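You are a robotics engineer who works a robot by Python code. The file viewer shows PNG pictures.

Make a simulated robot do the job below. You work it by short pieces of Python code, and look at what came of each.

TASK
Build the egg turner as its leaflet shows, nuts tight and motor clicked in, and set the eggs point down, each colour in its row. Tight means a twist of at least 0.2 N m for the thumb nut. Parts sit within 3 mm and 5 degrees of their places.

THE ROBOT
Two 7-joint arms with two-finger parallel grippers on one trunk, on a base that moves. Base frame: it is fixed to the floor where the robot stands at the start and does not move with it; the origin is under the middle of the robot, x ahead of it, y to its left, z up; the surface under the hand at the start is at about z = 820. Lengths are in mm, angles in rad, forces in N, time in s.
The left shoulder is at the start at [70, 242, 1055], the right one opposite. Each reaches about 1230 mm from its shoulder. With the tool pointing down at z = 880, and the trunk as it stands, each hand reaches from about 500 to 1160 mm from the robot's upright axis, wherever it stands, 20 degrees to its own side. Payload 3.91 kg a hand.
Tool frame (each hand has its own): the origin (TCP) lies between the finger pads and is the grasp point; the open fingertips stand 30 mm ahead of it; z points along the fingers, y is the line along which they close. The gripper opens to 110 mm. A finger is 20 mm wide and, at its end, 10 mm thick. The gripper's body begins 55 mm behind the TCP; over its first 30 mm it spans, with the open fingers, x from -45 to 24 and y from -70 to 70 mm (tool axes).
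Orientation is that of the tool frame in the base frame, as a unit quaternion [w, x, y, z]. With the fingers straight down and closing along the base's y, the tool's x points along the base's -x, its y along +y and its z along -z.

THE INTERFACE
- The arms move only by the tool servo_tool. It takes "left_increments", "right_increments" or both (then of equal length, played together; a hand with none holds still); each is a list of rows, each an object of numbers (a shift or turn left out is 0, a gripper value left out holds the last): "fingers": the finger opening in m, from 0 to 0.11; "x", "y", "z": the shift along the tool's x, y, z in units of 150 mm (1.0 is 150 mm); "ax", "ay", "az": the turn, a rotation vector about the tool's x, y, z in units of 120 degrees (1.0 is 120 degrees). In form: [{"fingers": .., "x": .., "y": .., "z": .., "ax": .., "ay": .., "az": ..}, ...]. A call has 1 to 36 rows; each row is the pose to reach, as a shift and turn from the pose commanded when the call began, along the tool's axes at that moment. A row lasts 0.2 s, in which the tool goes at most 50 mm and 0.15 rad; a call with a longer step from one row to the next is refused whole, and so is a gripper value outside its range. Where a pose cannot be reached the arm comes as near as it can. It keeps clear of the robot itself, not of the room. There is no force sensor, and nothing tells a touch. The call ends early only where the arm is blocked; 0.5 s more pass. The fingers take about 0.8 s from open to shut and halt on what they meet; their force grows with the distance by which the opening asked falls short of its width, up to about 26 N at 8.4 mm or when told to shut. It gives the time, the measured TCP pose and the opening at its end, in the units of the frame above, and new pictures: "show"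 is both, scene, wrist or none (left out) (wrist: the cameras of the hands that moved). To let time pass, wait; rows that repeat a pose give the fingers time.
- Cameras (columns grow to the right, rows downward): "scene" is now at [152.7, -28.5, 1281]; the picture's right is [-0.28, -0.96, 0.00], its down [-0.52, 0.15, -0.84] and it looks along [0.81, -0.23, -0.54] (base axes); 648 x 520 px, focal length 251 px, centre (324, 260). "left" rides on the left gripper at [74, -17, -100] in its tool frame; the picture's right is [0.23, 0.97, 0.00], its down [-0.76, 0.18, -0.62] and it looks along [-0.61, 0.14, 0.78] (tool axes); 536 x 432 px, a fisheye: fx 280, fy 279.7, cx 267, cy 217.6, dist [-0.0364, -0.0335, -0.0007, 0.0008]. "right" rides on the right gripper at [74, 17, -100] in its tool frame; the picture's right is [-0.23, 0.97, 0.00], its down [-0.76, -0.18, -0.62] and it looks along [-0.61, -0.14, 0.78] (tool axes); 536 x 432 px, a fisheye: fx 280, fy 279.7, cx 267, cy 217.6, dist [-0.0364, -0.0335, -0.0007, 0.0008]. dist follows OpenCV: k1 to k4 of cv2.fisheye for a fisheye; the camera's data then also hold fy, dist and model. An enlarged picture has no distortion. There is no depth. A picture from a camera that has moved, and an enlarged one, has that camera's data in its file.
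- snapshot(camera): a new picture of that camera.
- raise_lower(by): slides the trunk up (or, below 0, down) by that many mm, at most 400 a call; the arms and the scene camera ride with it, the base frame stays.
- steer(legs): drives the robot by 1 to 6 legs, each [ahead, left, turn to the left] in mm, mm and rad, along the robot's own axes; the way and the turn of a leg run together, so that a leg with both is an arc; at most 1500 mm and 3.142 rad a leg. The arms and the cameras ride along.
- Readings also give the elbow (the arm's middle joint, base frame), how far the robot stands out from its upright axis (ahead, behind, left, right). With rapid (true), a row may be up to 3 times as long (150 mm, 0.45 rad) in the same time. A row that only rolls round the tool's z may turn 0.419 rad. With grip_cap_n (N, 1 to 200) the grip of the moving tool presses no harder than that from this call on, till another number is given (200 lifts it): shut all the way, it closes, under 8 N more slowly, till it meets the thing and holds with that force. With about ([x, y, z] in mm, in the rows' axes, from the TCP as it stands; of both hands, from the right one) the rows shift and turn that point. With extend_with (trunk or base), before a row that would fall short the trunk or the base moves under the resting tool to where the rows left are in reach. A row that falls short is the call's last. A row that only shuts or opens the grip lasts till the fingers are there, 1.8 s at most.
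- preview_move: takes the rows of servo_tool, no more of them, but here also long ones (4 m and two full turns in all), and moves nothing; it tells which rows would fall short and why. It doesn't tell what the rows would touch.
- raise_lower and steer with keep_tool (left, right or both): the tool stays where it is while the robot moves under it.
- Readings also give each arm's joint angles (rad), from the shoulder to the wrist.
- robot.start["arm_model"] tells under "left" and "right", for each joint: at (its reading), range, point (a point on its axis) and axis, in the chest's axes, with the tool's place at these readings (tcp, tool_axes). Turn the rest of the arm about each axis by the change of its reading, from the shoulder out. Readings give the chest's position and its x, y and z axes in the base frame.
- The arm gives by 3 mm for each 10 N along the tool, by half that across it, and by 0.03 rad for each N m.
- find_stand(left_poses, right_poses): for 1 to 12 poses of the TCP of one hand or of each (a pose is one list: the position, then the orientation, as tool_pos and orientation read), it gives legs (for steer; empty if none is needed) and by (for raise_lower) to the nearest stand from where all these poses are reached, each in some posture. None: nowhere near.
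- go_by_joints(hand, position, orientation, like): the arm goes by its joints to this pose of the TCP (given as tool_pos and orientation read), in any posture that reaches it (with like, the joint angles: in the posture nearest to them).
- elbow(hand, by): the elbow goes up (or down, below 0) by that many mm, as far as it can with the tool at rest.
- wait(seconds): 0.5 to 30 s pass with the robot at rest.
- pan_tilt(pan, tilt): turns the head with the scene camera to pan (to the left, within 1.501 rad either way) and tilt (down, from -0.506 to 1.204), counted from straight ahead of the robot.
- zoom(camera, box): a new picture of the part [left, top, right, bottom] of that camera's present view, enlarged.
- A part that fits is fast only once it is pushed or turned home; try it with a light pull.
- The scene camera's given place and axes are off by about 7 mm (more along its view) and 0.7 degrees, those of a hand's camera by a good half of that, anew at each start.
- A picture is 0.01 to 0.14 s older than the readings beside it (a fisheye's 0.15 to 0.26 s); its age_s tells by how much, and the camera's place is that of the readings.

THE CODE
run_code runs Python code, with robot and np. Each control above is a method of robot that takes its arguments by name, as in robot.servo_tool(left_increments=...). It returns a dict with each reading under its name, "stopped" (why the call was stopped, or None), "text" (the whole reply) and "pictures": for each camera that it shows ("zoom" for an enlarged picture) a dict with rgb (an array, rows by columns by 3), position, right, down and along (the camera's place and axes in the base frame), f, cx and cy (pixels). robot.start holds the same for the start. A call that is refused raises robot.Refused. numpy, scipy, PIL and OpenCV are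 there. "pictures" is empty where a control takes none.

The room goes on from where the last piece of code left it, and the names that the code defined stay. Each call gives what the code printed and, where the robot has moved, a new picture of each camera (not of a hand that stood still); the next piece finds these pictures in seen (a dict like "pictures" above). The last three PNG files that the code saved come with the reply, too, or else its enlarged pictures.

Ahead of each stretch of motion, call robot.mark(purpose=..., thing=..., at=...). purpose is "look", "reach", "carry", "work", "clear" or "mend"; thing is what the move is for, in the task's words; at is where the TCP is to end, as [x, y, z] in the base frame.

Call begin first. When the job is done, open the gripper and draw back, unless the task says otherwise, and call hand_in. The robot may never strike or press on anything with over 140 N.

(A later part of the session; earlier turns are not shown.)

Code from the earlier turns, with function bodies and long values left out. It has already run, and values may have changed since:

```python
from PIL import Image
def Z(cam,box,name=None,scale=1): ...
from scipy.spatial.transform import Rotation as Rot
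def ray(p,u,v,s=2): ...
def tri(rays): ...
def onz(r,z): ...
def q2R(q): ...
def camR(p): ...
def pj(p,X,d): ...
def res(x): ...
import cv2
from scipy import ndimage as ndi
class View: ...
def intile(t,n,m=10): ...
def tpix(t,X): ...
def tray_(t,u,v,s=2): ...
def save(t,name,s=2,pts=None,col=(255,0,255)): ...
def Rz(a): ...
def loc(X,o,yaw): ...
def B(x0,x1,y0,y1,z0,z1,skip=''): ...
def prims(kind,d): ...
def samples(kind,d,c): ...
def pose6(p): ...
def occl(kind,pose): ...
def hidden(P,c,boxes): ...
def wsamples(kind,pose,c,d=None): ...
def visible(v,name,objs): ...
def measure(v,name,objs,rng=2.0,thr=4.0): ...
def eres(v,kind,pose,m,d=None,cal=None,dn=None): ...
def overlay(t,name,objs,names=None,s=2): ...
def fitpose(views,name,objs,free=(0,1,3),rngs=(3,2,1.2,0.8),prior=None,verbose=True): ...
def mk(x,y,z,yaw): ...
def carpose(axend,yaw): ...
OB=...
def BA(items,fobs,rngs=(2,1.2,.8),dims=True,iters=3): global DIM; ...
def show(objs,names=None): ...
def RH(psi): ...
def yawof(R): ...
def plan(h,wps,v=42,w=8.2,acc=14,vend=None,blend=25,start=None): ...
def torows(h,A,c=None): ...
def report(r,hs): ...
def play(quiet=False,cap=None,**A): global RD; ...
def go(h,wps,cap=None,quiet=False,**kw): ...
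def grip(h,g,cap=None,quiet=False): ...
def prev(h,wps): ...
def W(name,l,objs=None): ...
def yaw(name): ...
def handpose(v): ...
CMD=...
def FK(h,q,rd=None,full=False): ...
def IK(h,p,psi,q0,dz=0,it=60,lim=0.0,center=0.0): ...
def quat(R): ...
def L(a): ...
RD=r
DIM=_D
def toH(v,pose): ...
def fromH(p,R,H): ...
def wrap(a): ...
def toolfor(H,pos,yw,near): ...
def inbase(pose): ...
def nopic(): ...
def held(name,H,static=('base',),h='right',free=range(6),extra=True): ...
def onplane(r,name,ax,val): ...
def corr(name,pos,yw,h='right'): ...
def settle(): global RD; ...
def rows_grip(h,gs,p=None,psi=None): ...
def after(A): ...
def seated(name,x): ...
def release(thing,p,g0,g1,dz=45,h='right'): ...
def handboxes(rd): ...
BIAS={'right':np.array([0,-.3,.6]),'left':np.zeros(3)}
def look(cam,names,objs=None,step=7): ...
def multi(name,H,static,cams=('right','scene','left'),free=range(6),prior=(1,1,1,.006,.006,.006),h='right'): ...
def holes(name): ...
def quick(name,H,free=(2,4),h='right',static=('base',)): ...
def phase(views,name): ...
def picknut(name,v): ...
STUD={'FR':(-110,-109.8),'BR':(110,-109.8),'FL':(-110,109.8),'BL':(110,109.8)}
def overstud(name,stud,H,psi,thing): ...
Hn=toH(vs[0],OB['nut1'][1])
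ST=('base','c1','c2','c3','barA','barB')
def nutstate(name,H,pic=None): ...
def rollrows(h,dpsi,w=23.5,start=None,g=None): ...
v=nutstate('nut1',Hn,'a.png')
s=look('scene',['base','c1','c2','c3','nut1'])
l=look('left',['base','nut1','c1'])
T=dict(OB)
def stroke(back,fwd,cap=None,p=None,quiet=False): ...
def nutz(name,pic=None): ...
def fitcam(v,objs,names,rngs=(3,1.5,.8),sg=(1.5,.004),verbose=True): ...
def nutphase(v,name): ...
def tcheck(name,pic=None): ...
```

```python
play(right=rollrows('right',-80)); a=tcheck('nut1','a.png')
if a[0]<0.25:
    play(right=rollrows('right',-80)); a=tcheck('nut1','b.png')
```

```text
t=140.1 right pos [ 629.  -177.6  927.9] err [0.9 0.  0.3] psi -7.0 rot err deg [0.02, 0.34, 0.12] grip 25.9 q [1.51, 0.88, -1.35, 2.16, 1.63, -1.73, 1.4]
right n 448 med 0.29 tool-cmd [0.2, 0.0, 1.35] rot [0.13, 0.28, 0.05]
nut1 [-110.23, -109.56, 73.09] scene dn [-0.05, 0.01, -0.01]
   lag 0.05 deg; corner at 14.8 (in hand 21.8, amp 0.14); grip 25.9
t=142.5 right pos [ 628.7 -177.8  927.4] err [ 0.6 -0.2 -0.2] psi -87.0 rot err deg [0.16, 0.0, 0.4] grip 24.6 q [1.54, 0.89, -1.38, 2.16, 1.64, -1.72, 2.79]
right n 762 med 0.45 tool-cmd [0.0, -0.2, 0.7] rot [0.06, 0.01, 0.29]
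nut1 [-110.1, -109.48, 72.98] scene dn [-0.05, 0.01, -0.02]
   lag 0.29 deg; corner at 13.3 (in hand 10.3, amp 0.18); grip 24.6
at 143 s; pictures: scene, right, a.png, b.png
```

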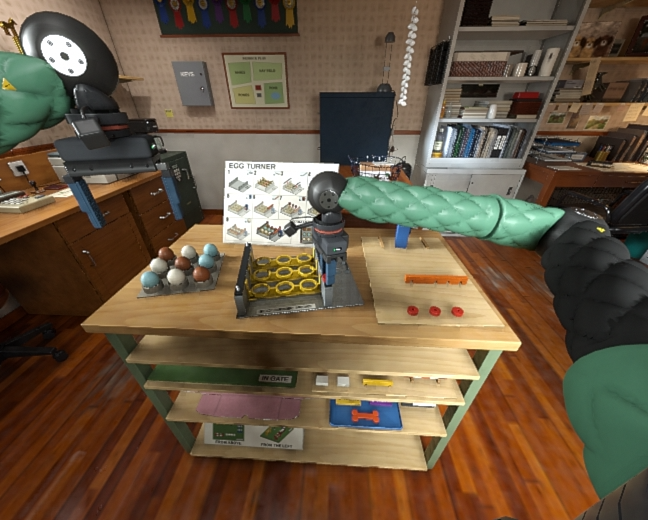

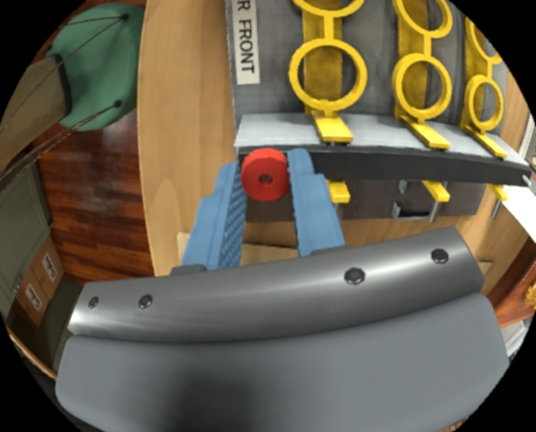

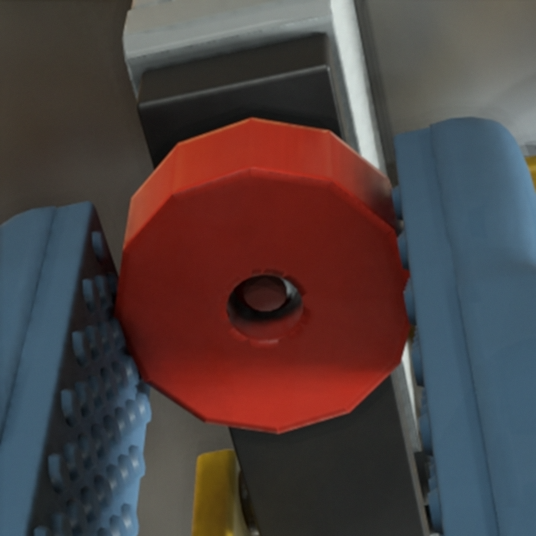

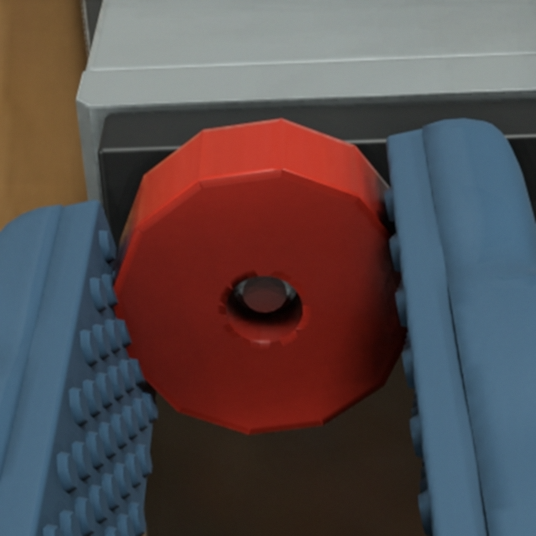

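```python
v0=look('right',['nut1']); t0=v0.box([220,130,310,220])
stroke(70,70,cap=200); 
v1_=look('right',list(ST)); fitcam(v1_,OB,ST)
a=tcheck('nut1'); t1_=look('right',['nut1']).box([220,130,310,220])
Image.fromarray(np.hstack([t0['rgb'],t1_['rgb']])).save('a.png')
```

```text
t=146.7 right pos [ 628.8 -177.3  927.8] err [0.7 0.3 0.2] psi -87.0 rot err deg [0.07, 0.25, -0.25] grip 25.5 q [1.52, 0.88, -1.36, 2.16, 1.63, -1.73, 2.8]
right n 816 med 0.42 tool-cmd [0.12, 0.16, 1.19] rot [-0.11, 0.28, -0.21]
right n 771 med 0.44 tool-cmd [0.1, 0.14, 1.09] rot [-0.13, 0.25, -0.18]
nut1 [-110.1, -109.44, 73.01] scene dn [-0.05, -0.02, -0.03]
   lag -0.18 deg; corner at 1.1 (in hand 28.1, amp 0.19); grip 25.5
at 147 s; pictures: scene, a.png
```

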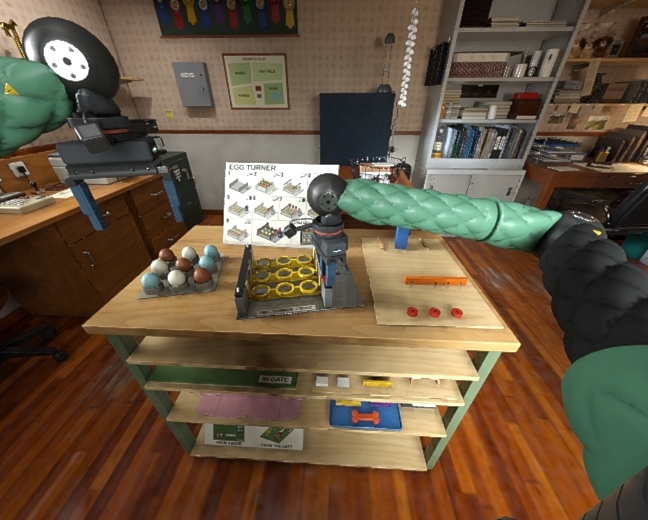

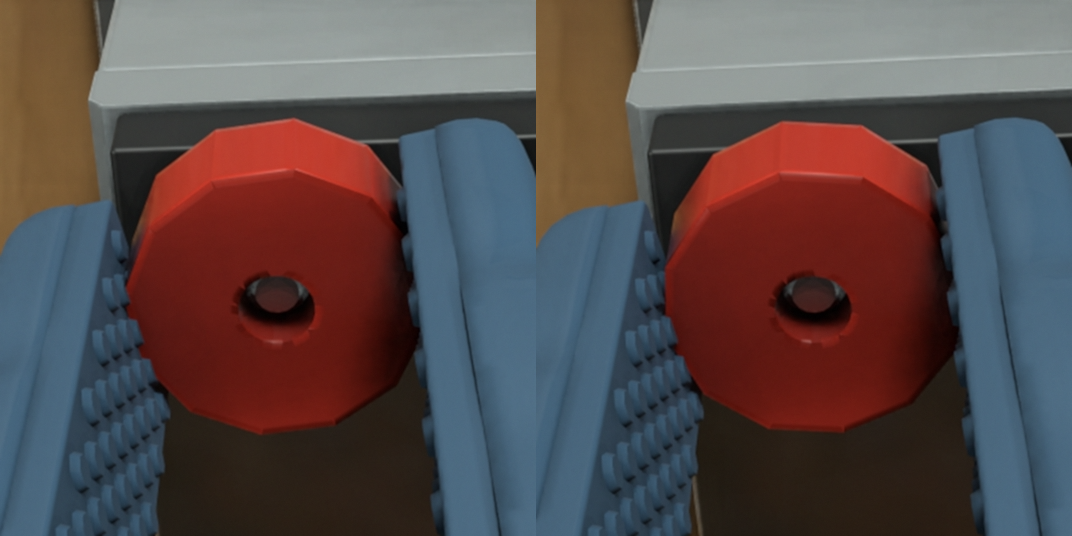

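```python
l0=look('left',['nut1']); tl0=l0.tile(OB['nut1'][1][:3]+[0,0,8],10)
play(right=np.array([np.r_[CMD['right']['p'],CMD['right']['psi']-k,0] for k in (3,6,9)]))
a=tcheck('nut1'); t2_=look('right',['nut1']).box([220,130,310,220]); tl1=look('left',['nut1']).tile(OB['nut1'][1][:3]+[0,0,8],10)
Image.fromarray(np.vstack([np.hstack([t1_['rgb'],t2_['rgb']]),np.hstack([tl0['rgb'],tl1['rgb']])])).save('a.png')
```

```text
t=148.1 right pos [ 627.7 -177.9  928.2] err [-0.4 -0.3  0.6] psi -96.0 rot err deg [-0.08, 0.09, 0.73] grip 24.6 q [1.52, 0.88, -1.37, 2.16, 1.63, -1.72, 2.94]
right n 805 med 0.50 tool-cmd [0.11, 0.53, 0.97] rot [-0.22, 0.08, 0.59]
nut1 [-110.1, -109.5, 72.92] scene dn [-0.05, -0.01, -0.03]
   lag 0.59 deg; corner at 0.9 (in hand 6.9, amp 0.17); grip 24.0
at 149 s; pictures: scene, right, a.png
```

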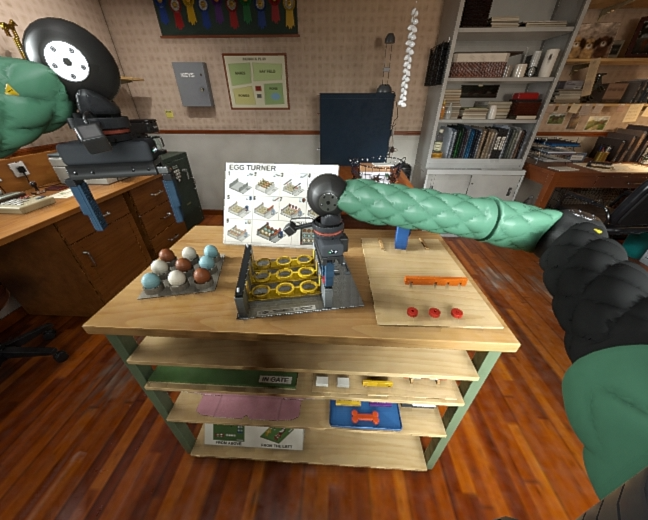

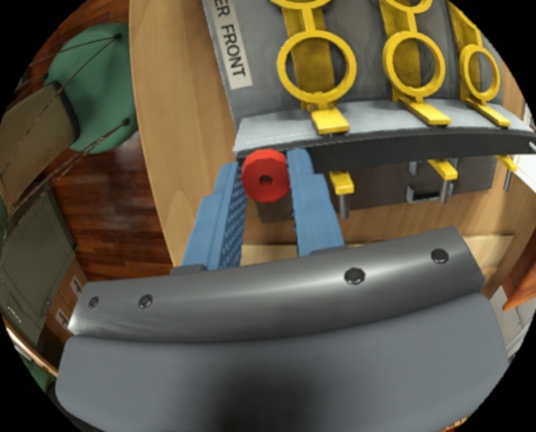

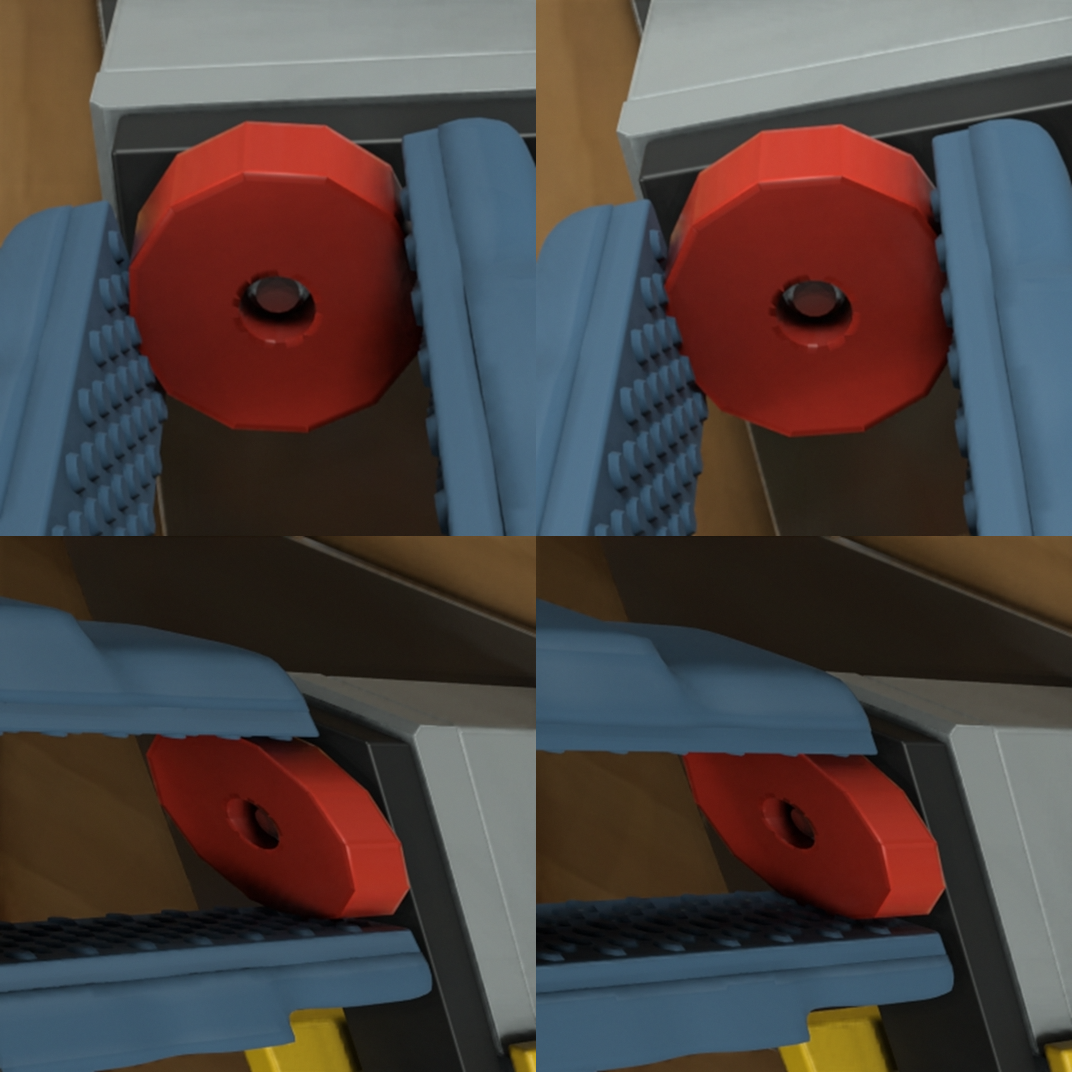

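```python
def tonut(prev_thing,name,thing,psi,left=None):
    p=CMD['right']['p'].copy(); robot.mark(purpose='clear',thing=prev_thing,at=L(p+[0,0,25]))
    A=rows_grip('right',[34]); A=np.vstack([A,plan('right',[dict(dz=25,v=14)],start=after(A))]); play(right=A,quiet=True)
    gp=W(name,[0,0,34.8])-BIAS['right']; robot.mark(purpose='reach',thing=thing,at=L(gp))
    A=plan('right',[dict(p=np.r_[p[:2],968],b=10),dict(p=np.r_[gp[:2],955],psi=psi,g=42,b=35),dict(p=gp+[0,0,22],v=20)])
    pr=robot.preview_move(right_increments=torows('right',A[::2])); assert 'every row' in pr['text'],pr['text']
    play(right=A,**({'left':plan('left',left,v=25)} if left else {})); settle()
    st_=[name,'board','link','base']+[k for k in('nut1','nut2','nut3','nut4') if k!=name and OB[k][1][2]<830]
    v=look('right',st_); fitcam(v,OB,st_); print(handpose(v)[0]-OB[name][1][:3]); return v
v=tonut('first thumb nut','nut2','second thumb nut',56.9)
H,_=picknut('nut2',v)
overstud('nut2','BR',H,212,'second thumb nut')
ST=('base','c1','c2','c3','barA','barB')
vs=multi('nut2',H,ST,free=(0,1,2))
overlay(vs[1].tile(W('base',[110,-110,85]),18),'a.png',OB,['nut2','base'],s=1)
```

```text
t=156.4 right pos [ 523.2 -369.6  882.6] err [ 0.  -0.9 -0.3] psi 56.9 rot err deg [0.2, 0.11, -0.08] grip 42.5 q [1.39, 1.37, -1.31, 2.37, 1.6, -1.65, 0.0]
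right n 177 med 0.42 tool-cmd [0.39, -0.67, 0.74] rot [0.36, 0.09, -0.16]
[ 0.4 -0.4 56.9]
t=159.4 right pos [ 522.4 -368.3  860.5] err [-0.4  0.  -0.2] psi 56.9 rot err deg [0.15, 0.21, -0.03] grip 24.8 q [1.35, 1.37, -1.33, 2.37, 1.56, -1.62, 0.0]
right n 128 med 0.29 tool-cmd [-0.14, -0.13, 0.88] rot [0.11, -0.01, -0.13]
nut2 [ 522.4 -369.   826.7] [1.13, 0.0, 0.0] n [32] med 0.3
nut in hand [0.62, -0.13, 34.93]
t=165.6 right pos [ 845.4 -206.7  942.6] err [-0.5  0.1  0.6] psi 212.0 rot err deg [-0.03, 0.11, -0.09] grip 24.8 q [1.5, 0.71, -1.3, 1.62, 1.52, -1.79, -2.8]
right n 989 med 0.46 tool-cmd [0.32, 0.24, 1.28] rot [-0.21, -0.06, -0.17]
scene n 1486 med 0.29 dn [-0.13, -1.32, -0.5] [-0.09, -0.01, -0.03]
left n 997 med 0.35 tool-cmd [0.79, 1.38, 0.62] rot [0.13, 0.12, -0.06]
by grip ([110.3, -109.34, 87.68], [-140.63, -0.06, 0.21])
nut2 [ 846.7 -206.4  908.3] [-148.17, -0.06, 0.21] n [34, 18, 7] med 0.41
by sight ([110.28, -109.54, 87.68], [-140.63, -0.06, 0.21])
at 166 s; pictures: scene, right, a.png
```

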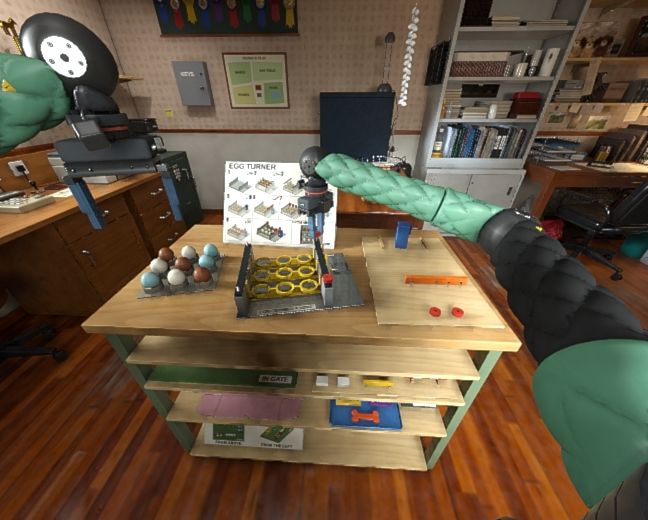

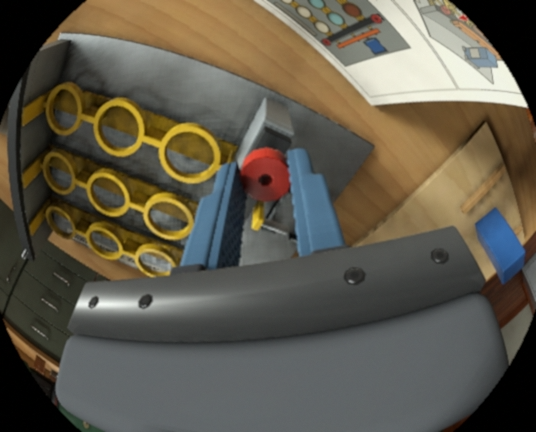

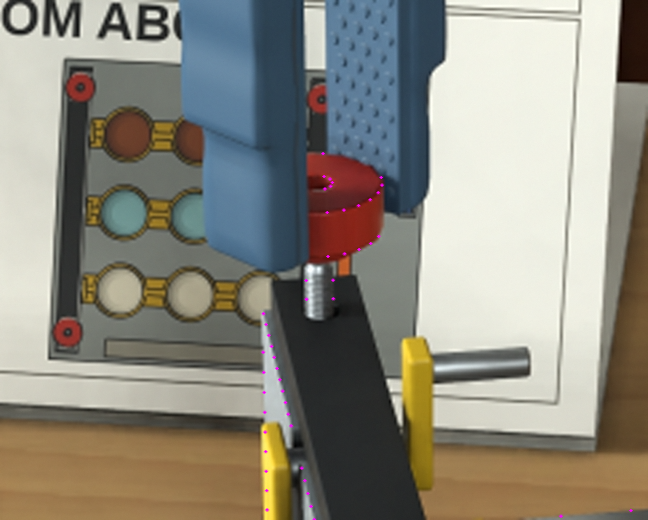

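```python
def seton(name,stud,vs,thing,turn):
    c=CMD['right']; v=vs[0]; Hn=toH(v,OB[name][1]); tp=handpose(v)[0]
    d=W('base',[*STUD[stud],79])-OB[name][1][:3]; p1=c['p']+d
    p2=np.r_[(W('base',[*STUD[stud],0])-[0.1,0,0])[:2],p1[2]-5.5]
    A=plan('right',[dict(p=p1+[0,0,5.5],v=2.5,b=1),dict(p=p1,v=2.5,b=1),dict(p=p2,v=2.5)]); play(right=A,quiet=True)
    settle(); v=nutstate(name,Hn); z=inbase(OB[name][1])[0][2]; assert 74.8<z<77, z
    robot.mark(purpose='work',thing=thing,at=L(p2-[0,0,0.5]))
    play(right=rollrows('right',-turn,g=0)); return Hn
Hn=seton('nut2','BR',vs,'second thumb nut',326)
a=tcheck('nut2','a.png')
```

```text
right n 948 med 0.43 tool-cmd [-0.28, 0.32, 4.0] rot [-0.23, -0.04, -0.14]
nut2 in base [109.91, -109.56, 76.61] in hand [0.29, 0.1, 34.55] grip 25.3
t=171.7 right pos [ 846.1 -206.5  930. ] err [-0.2  0.1  2.2] psi -114.0 rot err deg [0.06, -0.1, -0.08] grip 24.9 q [1.43, 0.7, -1.23, 1.63, 1.47, -1.82, 2.89]
right n 1008 med 0.43 tool-cmd [-0.28, 0.43, 3.02] rot [-0.23, -0.22, -0.21]
nut2 [109.73, -109.54, 75.27] scene dn [-0.05, 0.02, -0.03]
   lag -0.21 deg; corner at 4.3 (in hand 28.3, amp 0.17); grip 24.9
at 172 s; pictures: scene, right, a.png
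```

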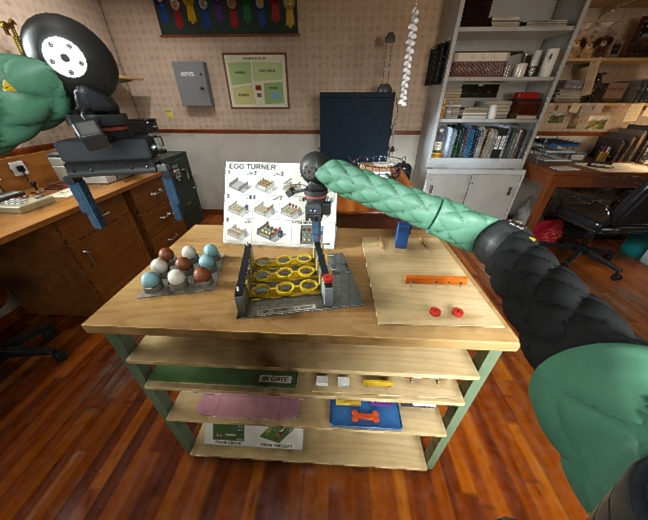

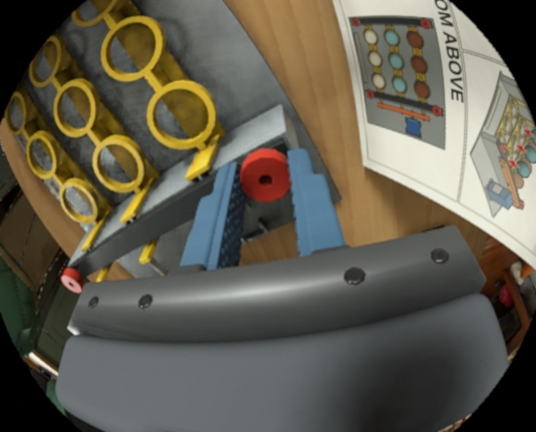

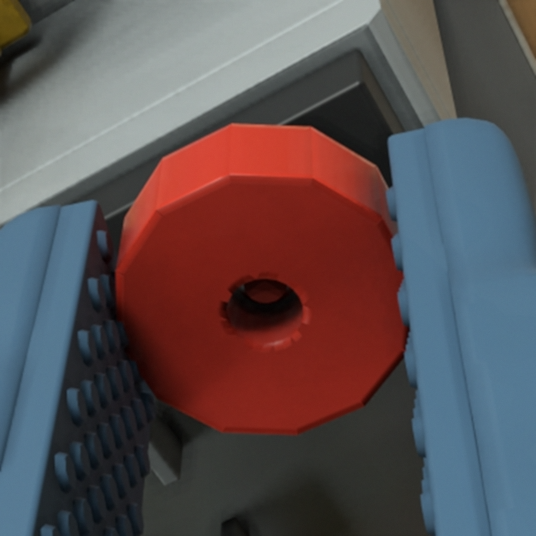

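```python
def home(name,last=130):
    stroke(330,330,quiet=True); stroke(330,330,quiet=True)
    stroke(last+40,last,quiet=True); a=tcheck(name); t0=look('right',[name]).box([220,130,310,220])
    play(right=np.array([np.r_[CMD['right']['p'],CMD['right']['psi']-k,0] for k in (5,10,15)]),quiet=True); b=tcheck(name); t1=look('right',[name]).box([220,130,310,220])
    Image.fromarray(np.hstack([t0['rgb'],t1['rgb']])).save('a.png'); print('nut followed by',round((a[1]-b[1]+7)%30-7,1),'of 15 deg')
home('nut2')
```

```text
right n 772 med 0.43 tool-cmd [-0.16, 0.16, 1.09] rot [-0.2, -0.26, 0.46]
nut2 [109.77, -109.48, 73.15] scene dn [-0.04, 0.02, -0.02]
   lag 0.46 deg; corner at 7.0 (in hand 21.0, amp 0.22); grip 24.0
right n 845 med 0.40 tool-cmd [-0.24, 0.63, 1.06] rot [-0.37, -0.25, 0.45]
nut2 [109.75, -109.36, 73.27] scene dn [-0.04, 0.03, -0.03]
   lag 0.45 deg; corner at -0.5 (in hand 28.5, amp 0.17); grip 24.7
nut followed by 7.5 of 15 deg
at 194 s; pictures: scene, right, a.png
```

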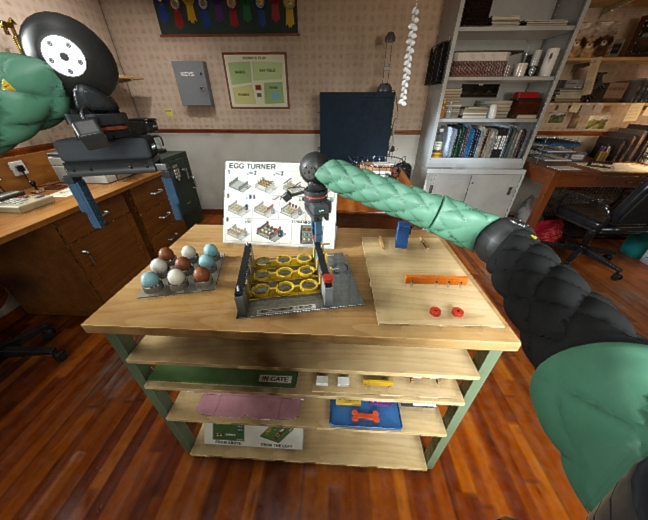

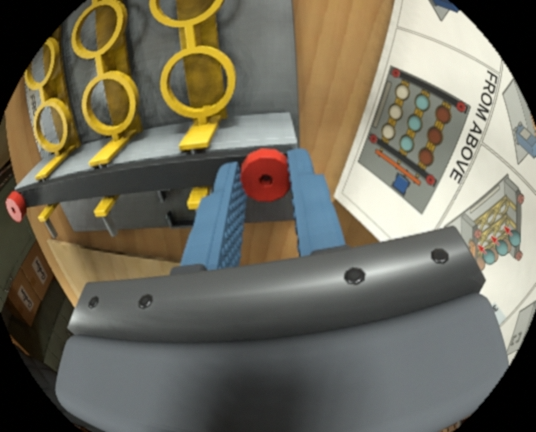

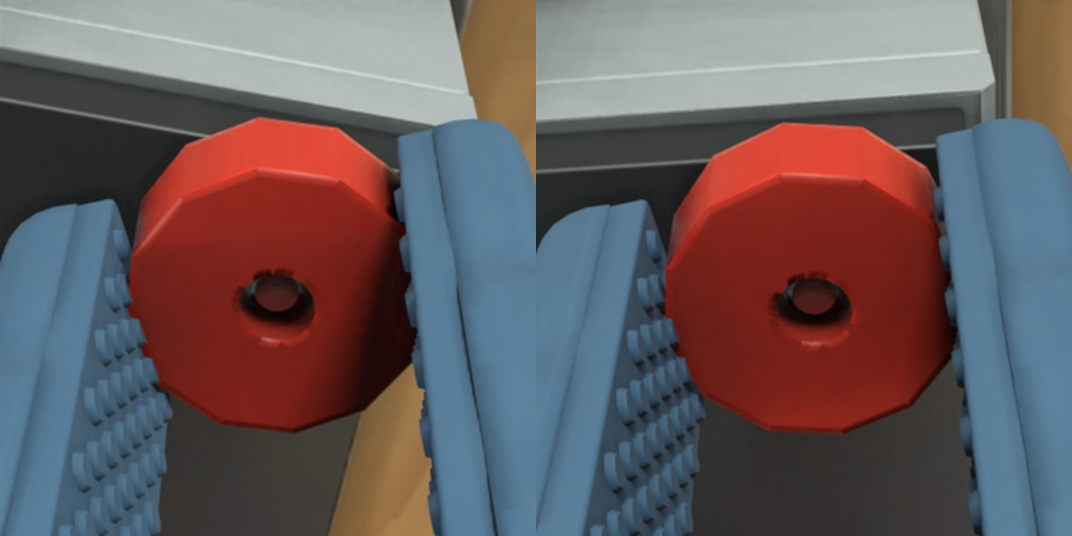

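```python
play(right=np.array([np.r_[CMD['right']['p'],CMD['right']['psi']-k,0] for k in (7,14,20)]),quiet=True); b=tcheck('nut2'); nopic()
```

```text
right n 975 med 0.46 tool-cmd [-0.2, 0.53, 1.41] rot [-0.4, -0.05, 0.11]
nut2 [109.74, -109.37, 73.36] scene dn [-0.04, 0.02, -0.02]
   lag 0.11 deg; corner at -0.8 (in hand 18.2, amp 0.19); grip 25.9
at 196 s; pictures: scene, right, n.png
```

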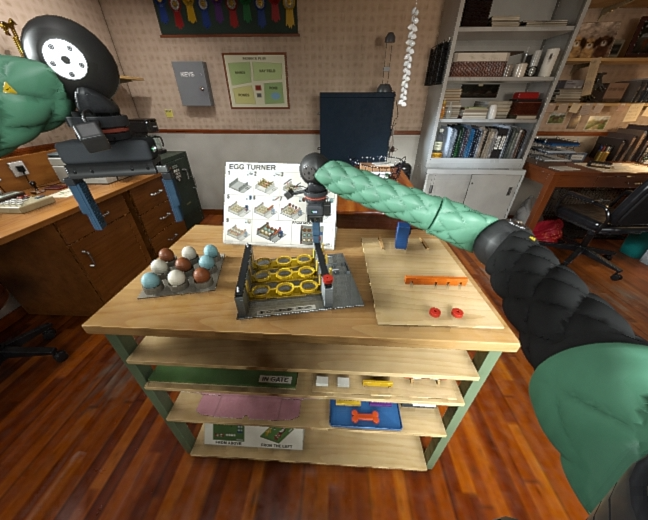

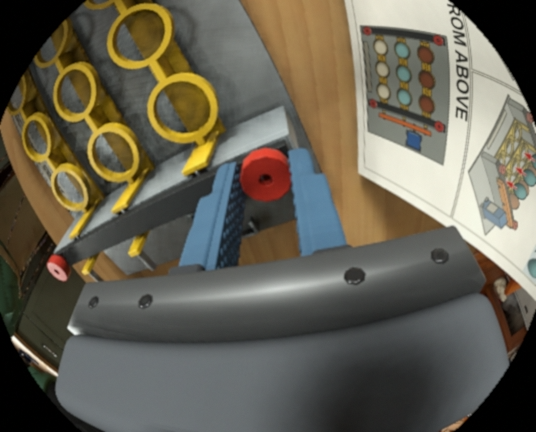

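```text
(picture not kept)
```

```python
n3=W('nut3',[0,0,34.2]); n4=W('nut4',[0,0,34.2]); U=lambda p,z:np.r_[p[:2],z]
bl=W('base',[110,110,108]); fl=W('base',[-110,110,108])
print(prev('right',[(U(CMD['right']['p'],968),-109),(U(n3,955),57),(n3,57),(U(n3,965),57),(U(bl,965),220),(bl,220)])['text'])
print(prev('right',[(U(CMD['right']['p'],968),-109),(U(n4,955),57),(n4,57),(U(n4,965),57),(U(fl,965),240),(fl,240)])['text'])
for k,p in (('n3',n3),('n4',n4),('bl',bl),('fl',fl)): q,e,el=IK('right',p,57,RD['right_joint angles'],dz=RD['chest position'][2]-1053-5); print(k,q.round(2).tolist(),round(e,1),el)
v=tonut('second thumb nut','nut3','third thumb nut',56.9)
H,_=picknut('nut3',v); nopic()
```

```text
every row is in reach
every row is in reach
n3 [1.25, 1.48, -1.23, 2.35, 1.56, -1.6, -0.13] 0.0 [ 154.9 -777.8 1038.6]
n4 [1.23, 1.59, -1.23, 2.33, 1.57, -1.56, -0.25] 0.0 [  96.1 -784.  1057.9]
bl [1.52, 0.35, -1.36, 1.39, 1.49, -1.75, 0.04] 0.0 [ 591.4 -391.6 1034.4]
fl [1.46, 0.44, -1.31, 1.93, 1.55, -1.81, 0.48] 0.0 [ 573.3 -439.8 1007.3]
t=203.2 right pos [ 506.3 -421.7  881.5] err [ 0.3 -0.6 -1.4] psi 56.9 rot err deg [0.1, 0.05, -0.08] grip 42.4 q [1.25, 1.48, -1.19, 2.36, 1.59, -1.63, -0.12]
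right n 152 med 0.28 tool-cmd [0.33, -1.67, 0.69] rot [0.21, 0.12, -0.08]
[ 0.3 -1.4 56.9]
t=206.1 right pos [ 506.3 -418.6  861.3] err [0.6 1.1 0.5] psi 56.9 rot err deg [-0.06, 0.36, -0.18] grip 25.1 q [1.22, 1.48, -1.21, 2.37, 1.55, -1.6, -0.11]
right n 105 med 0.12 tool-cmd [0.02, -1.07, 0.92] rot [-0.04, 0.09, -0.06]
nut3 [ 505.5 -421.2  826.7] [-0.23, 0.0, 0.0] n [34] med 0.3
nut in hand [0.44, -0.1, 35.03]
at 206 s; pictures: scene, right, n.png
```

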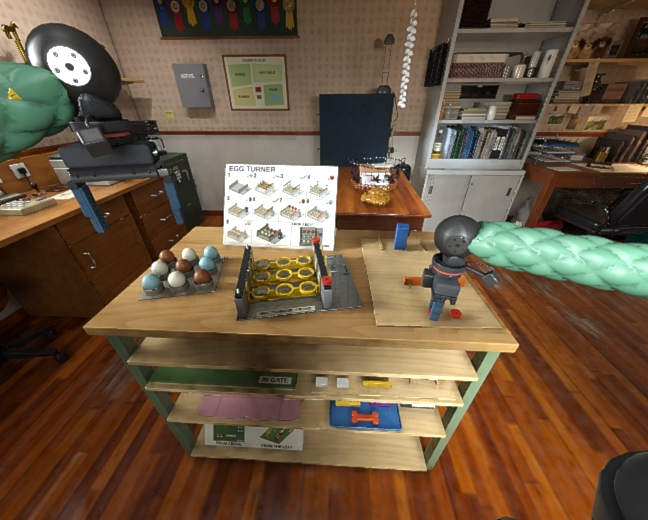

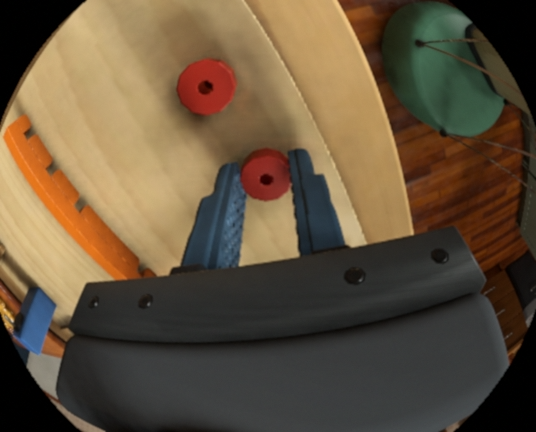

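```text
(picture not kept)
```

```python
overstud('nut3','BL',H,221,'third thumb nut')
vs=multi('nut3',H,ST,free=(0,1,2))
overlay(vs[1].tile(W('base',[110,110,85]),18),'a.png',OB,['nut3','base'],s=1)
b=inbase(OB['nut3'][1])[0]; assert abs(b[0]-110)<1.5 and abs(b[1]-109.8)<1.5
q7=RD['right_joint angles'][6]; turn=min(330,np.degrees(2.88-q7)); print(turn)
Hn=seton('nut3','BL',vs,'third thumb nut',turn)
a=tcheck('nut3','b.png')
```

```text
t=212.5 right pos [875.4  10.1 941.3] err [ 0.5 -0.9 -0.8] psi 221.0 rot err deg [-0.04, 0.11, -0.04] grip 24.4 q [1.54, 0.36, -1.37, 1.42, 1.51, -1.75, -2.8]
right n 122 med 0.36 tool-cmd [-0.03, -0.01, 0.58] rot [-0.16, 0.13, 0.03]
scene n 1464 med 0.29 dn [-0.48, -1.03, -0.92] [-0.08, 0.01, -0.02]
left n 968 med 0.38 tool-cmd [0.14, 2.4, 0.29] rot [0.13, 0.02, -0.08]
by grip ([109.86, 109.97, 86.98], [-131.44, -0.21, 0.04])
nut3 [875.3  11.4 907.5] [-138.97, -0.21, 0.04] n [33, 22] med 0.39
by sight ([110.05, 110.1, 86.84], [-131.44, -0.21, 0.04])
325.6119149728468
right n 115 med 0.34 tool-cmd [-0.28, -0.46, 2.62] rot [-0.19, 0.33, 0.02]
nut3 in base [110.02, 109.74, 75.7] in hand [0.79, -0.0, 35.01] grip 24.4
t=218.5 right pos [875.4   9.8 929.2] err [ 0.3 -1.3  0.5] psi -104.6 rot err deg [-0.32, 0.04, -0.5] grip 24.4 q [1.45, 0.34, -1.25, 1.43, 1.41, -1.83, 2.88]
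right n 306 med 0.42 tool-cmd [-0.59, -0.37, 1.31] rot [-0.61, -0.09, -0.47]
nut3 [109.58, 109.91, 74.74] scene dn [-0.05, 0.03, -0.02]
   lag -0.47 deg; corner at 7.6 (in hand 22.2, amp 0.17); grip 24.4
at 219 s; pictures: scene, right, a.png, b.png
```

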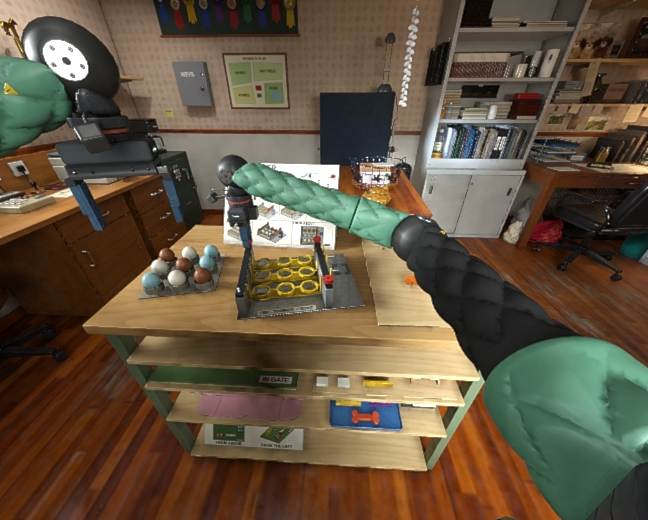

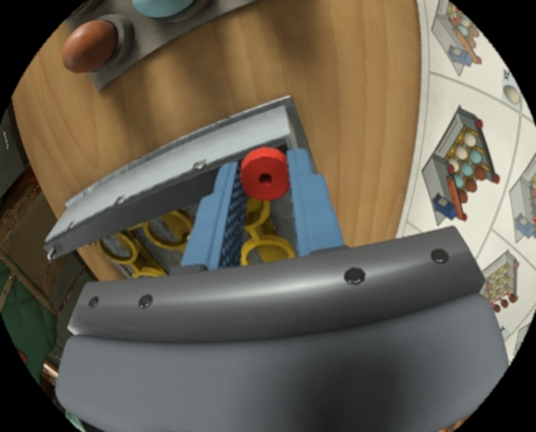

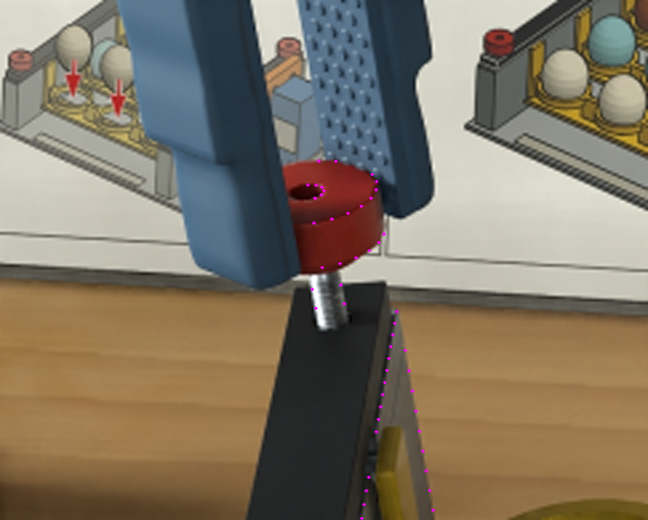

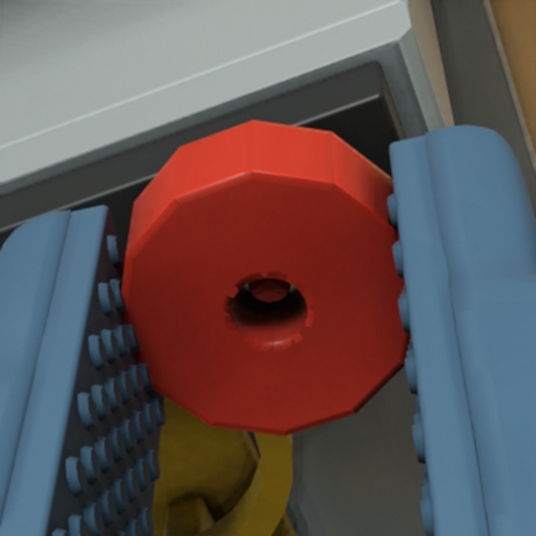

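```python
home('nut3',165)
```

```text
right n 653 med 0.46 tool-cmd [-0.52, 0.66, 0.57] rot [-0.14, -0.2, 0.06]
nut3 [109.59, 110.05, 73.02] scene dn [-0.05, 0.05, -0.0]
   lag 0.06 deg; corner at -3.0 (in hand 1.6, amp 0.12); grip 25.7
right n 459 med 0.41 tool-cmd [-0.14, 0.12, 0.66] rot [-0.23, -0.15, 0.08]
nut3 [109.89, 109.81, 72.57] scene dn [-0.05, 0.05, -0.01]
   lag 0.08 deg; corner at -0.1 (in hand 19.5, amp 0.23); grip 24.3
nut followed by -2.9 of 15 deg
at 242 s; pictures: scene, right, a.png
```

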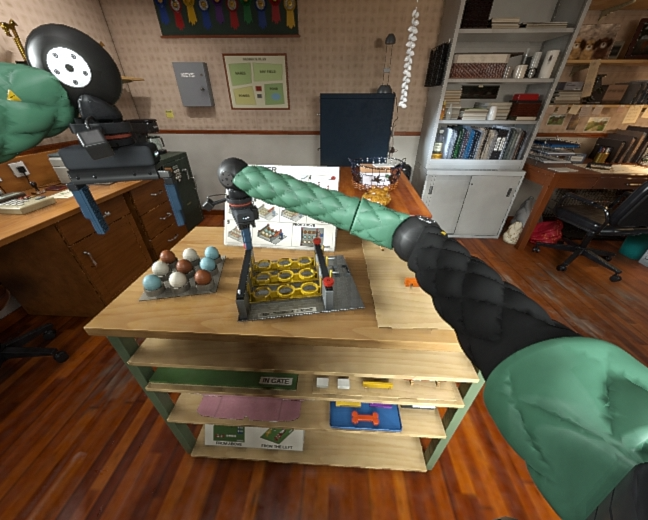

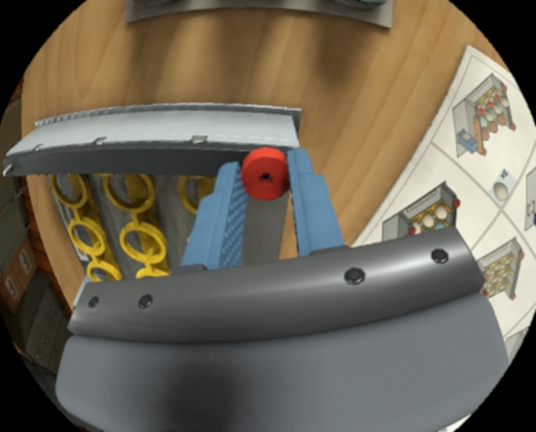

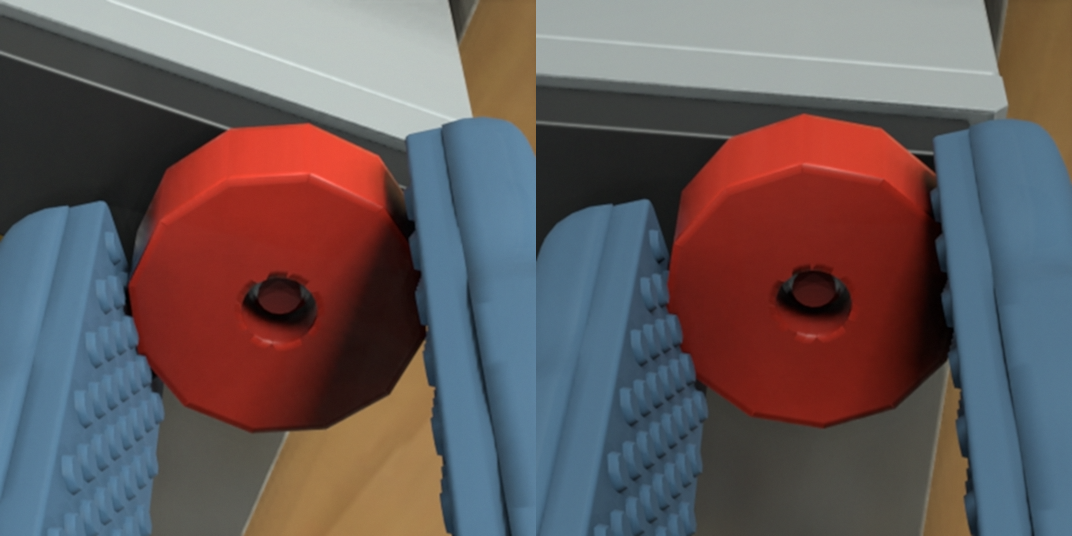

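```python
lp=np.array([765,250,1085.]); print(prev('left',[(lp,0)])['text'])
v=tonut('third thumb nut','nut4','fourth thumb nut',56.9,left=[dict(p=lp)])
report(RD,['left'])
H,_=picknut('nut4',v)
print(prev('right',[(U(CMD['right']['p'],965),57),(U(fl,965),245),(fl,245)])['text']); nopic()
```

```text
every row is in reach
t=248.8 right pos [ 488.8 -472.7  882. ] err [-0.1  0.8 -0.9] psi 56.9 rot err deg [0.0, 0.0, 0.07] grip 42.4 q [1.35, 1.6, -1.3, 2.35, 1.6, -1.6, -0.24]
t=248.8 left pos [ 764.9  249.3 1086.9] err [-0.1 -0.7  1.9] psi 0.0 rot err deg [0.11, 0.0, 0.11] grip 110.0 q [1.81, 0.84, -1.46, 1.76, -1.36, 1.82, -2.19]
right n 101 med 0.26 tool-cmd [0.5, -0.11, 1.61] rot [-0.03, -0.02, 0.0]
[ 0.5  0.2 57.8]
t=249.3 left pos [ 765.2  249.2 1086.9] err [ 0.2 -0.8  1.9] psi 0.0 rot err deg [0.11, 0.0, 0.0] grip 110.0 q [1.81, 0.84, -1.46, 1.76, -1.36, 1.82, -2.19]
t=252.0 right pos [ 489.  -473.8  859.9] err [ 0.6 -0.2  0. ] psi 56.9 rot err deg [0.25, 0.26, -0.03] grip 25.1 q [1.31, 1.6, -1.32, 2.35, 1.57, -1.56, -0.25]
right n 49 med 0.20 tool-cmd [0.2, -0.13, 0.82] rot [0.06, -0.11, 0.04]
nut4 [ 489.1 -473.2  826.7] [0.34, 0.0, 0.0] n [28] med 0.4
nut in hand [-0.71, -0.04, 34.01]
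every row is in reach
at 252 s; pictures: scene, right, left, n.png
```

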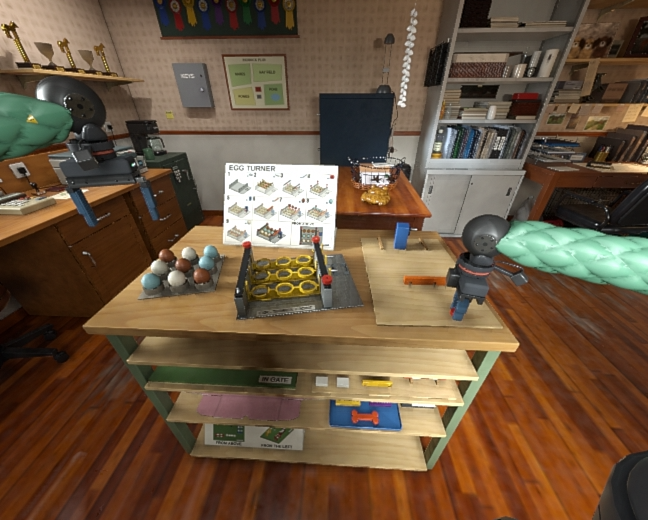

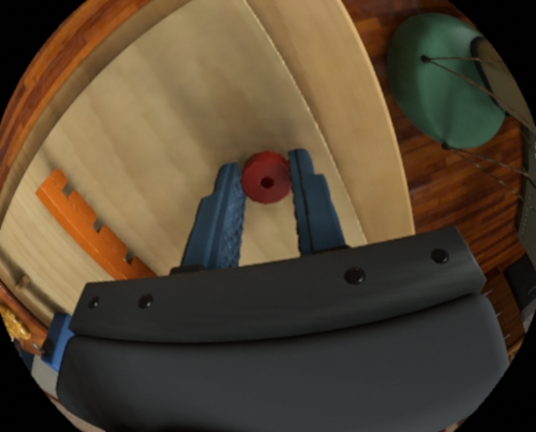

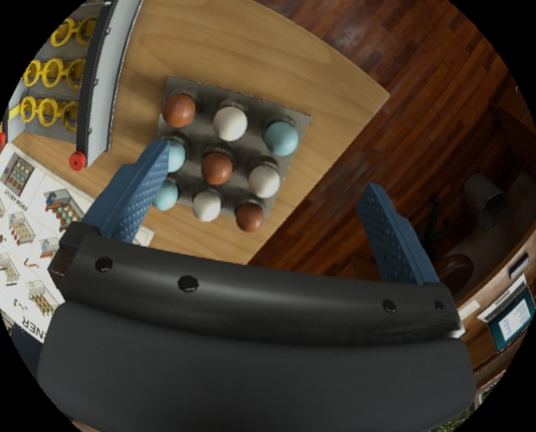

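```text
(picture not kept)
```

```python
overstud('nut4','FL',H,245,'fourth thumb nut')
vs=multi('nut4',H,ST,free=(0,1,2))
overlay(vs[1].tile(W('base',[-110,110,85]),18),'a.png',OB,['nut4','base'],s=1)
b=inbase(OB['nut4'][1])[0]; assert abs(b[0]+110)<1.5 and abs(b[1]-109.8)<1.5
q7=RD['right_joint angles'][6]; turn=min(330,np.degrees(2.88-q7)); print(turn)
Hn=seton('nut4','FL',vs,'fourth thumb nut',turn)
a=tcheck('nut4','b.png')
```

```text
t=259.0 right pos [657.4  40.9 940.9] err [ 0.   0.1 -0.1] psi 245.0 rot err deg [-0.06, 0.1, 0.25] grip 25.1 q [1.52, 0.46, -1.36, 1.95, 1.59, -1.76, -2.79]
right n 559 med 0.40 tool-cmd [0.32, 0.94, -0.1] rot [-0.29, 0.16, 0.08]
scene n 1363 med 0.28 dn [-1.04, -1.18, -0.71] [-0.09, 0.06, -0.0]
left n 533 med 0.33 tool-cmd [0.31, 3.47, 0.67] rot [-0.04, 0.09, -0.07]
by grip ([-109.92, 110.89, 86.31], [-107.38, -0.33, -0.02])
nut4 [657.4  40.9 907.2] [-114.92, -0.33, -0.02] n [33, 11, 32] med 0.4
by sight ([-109.76, 110.87, 86.57], [-107.38, -0.33, -0.02])
324.6951825006375
right n 491 med 0.37 tool-cmd [0.39, 0.97, 1.96] rot [-0.23, 0.1, 0.07]
nut4 in base [-109.99, 110.08, 75.72] in hand [-0.58, 0.07, 33.58] grip 24.7
t=264.9 right pos [656.6  40.7 927.7] err [-0.4  0.8 -0.3] psi -79.7 rot err deg [0.06, 0.25, -0.49] grip 24.4 q [1.52, 0.46, -1.38, 1.95, 1.58, -1.74, 2.89]
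right n 201 med 0.46 tool-cmd [-0.0, 0.67, 0.63] rot [-0.2, 0.05, -0.33]
nut4 [-109.96, 109.83, 74.64] scene dn [-0.05, 0.02, -0.04]
   lag -0.33 deg; corner at 1.2 (in hand 20.9, amp 0.18); grip 24.4
at 265 s; pictures: scene, right, a.png, b.png
```

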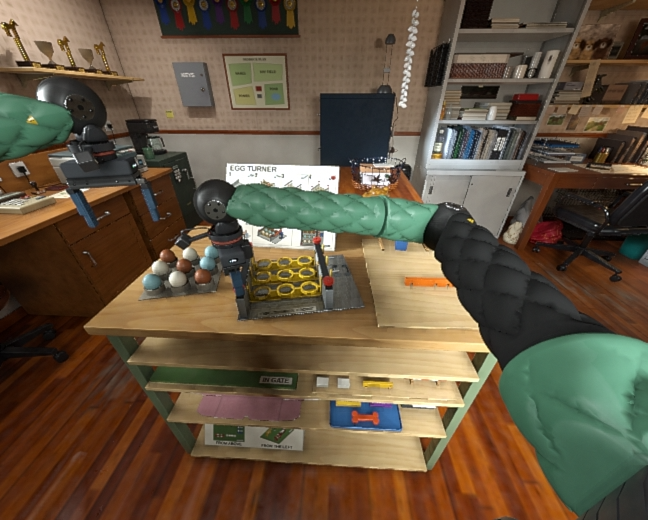

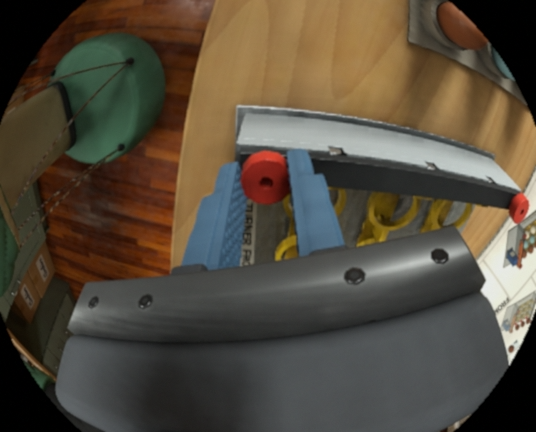

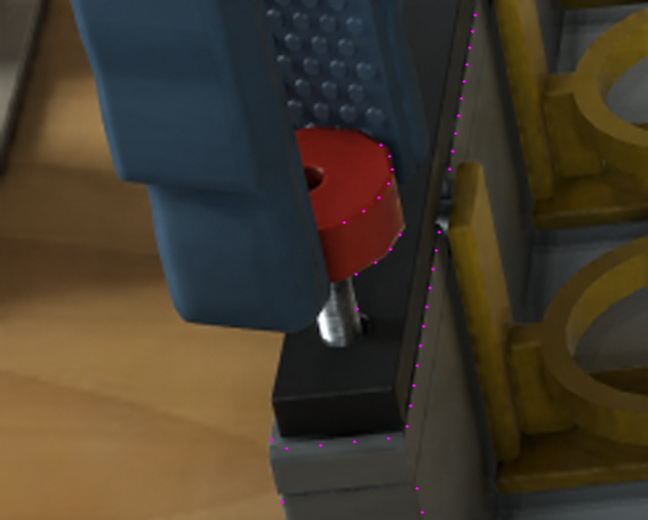

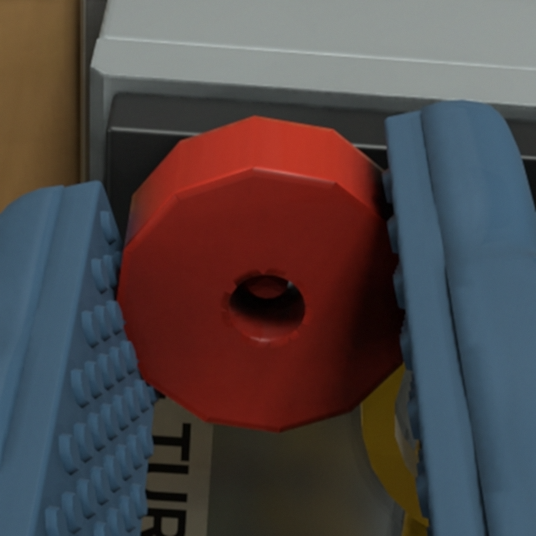

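```python
home('nut4',165)
```

```text
right n 119 med 0.39 tool-cmd [0.1, 0.2, 1.64] rot [-0.0, 0.19, 0.16]
nut4 [-109.69, 109.83, 72.6] scene dn [-0.05, -0.01, -0.09]
   lag 0.16 deg; corner at -11.4 (in hand 28.3, amp 0.21); grip 26.0
right n 126 med 0.17 tool-cmd [0.36, 0.3, 1.65] rot [-0.16, 0.2, -0.03]
nut4 [-109.67, 109.97, 72.92] scene dn [-0.04, -0.0, -0.08]
   lag -0.03 deg; corner at -11.2 (in hand 13.5, amp 0.19); grip 25.2
nut followed by -0.2 of 15 deg
at 290 s; pictures: scene, right, a.png
```

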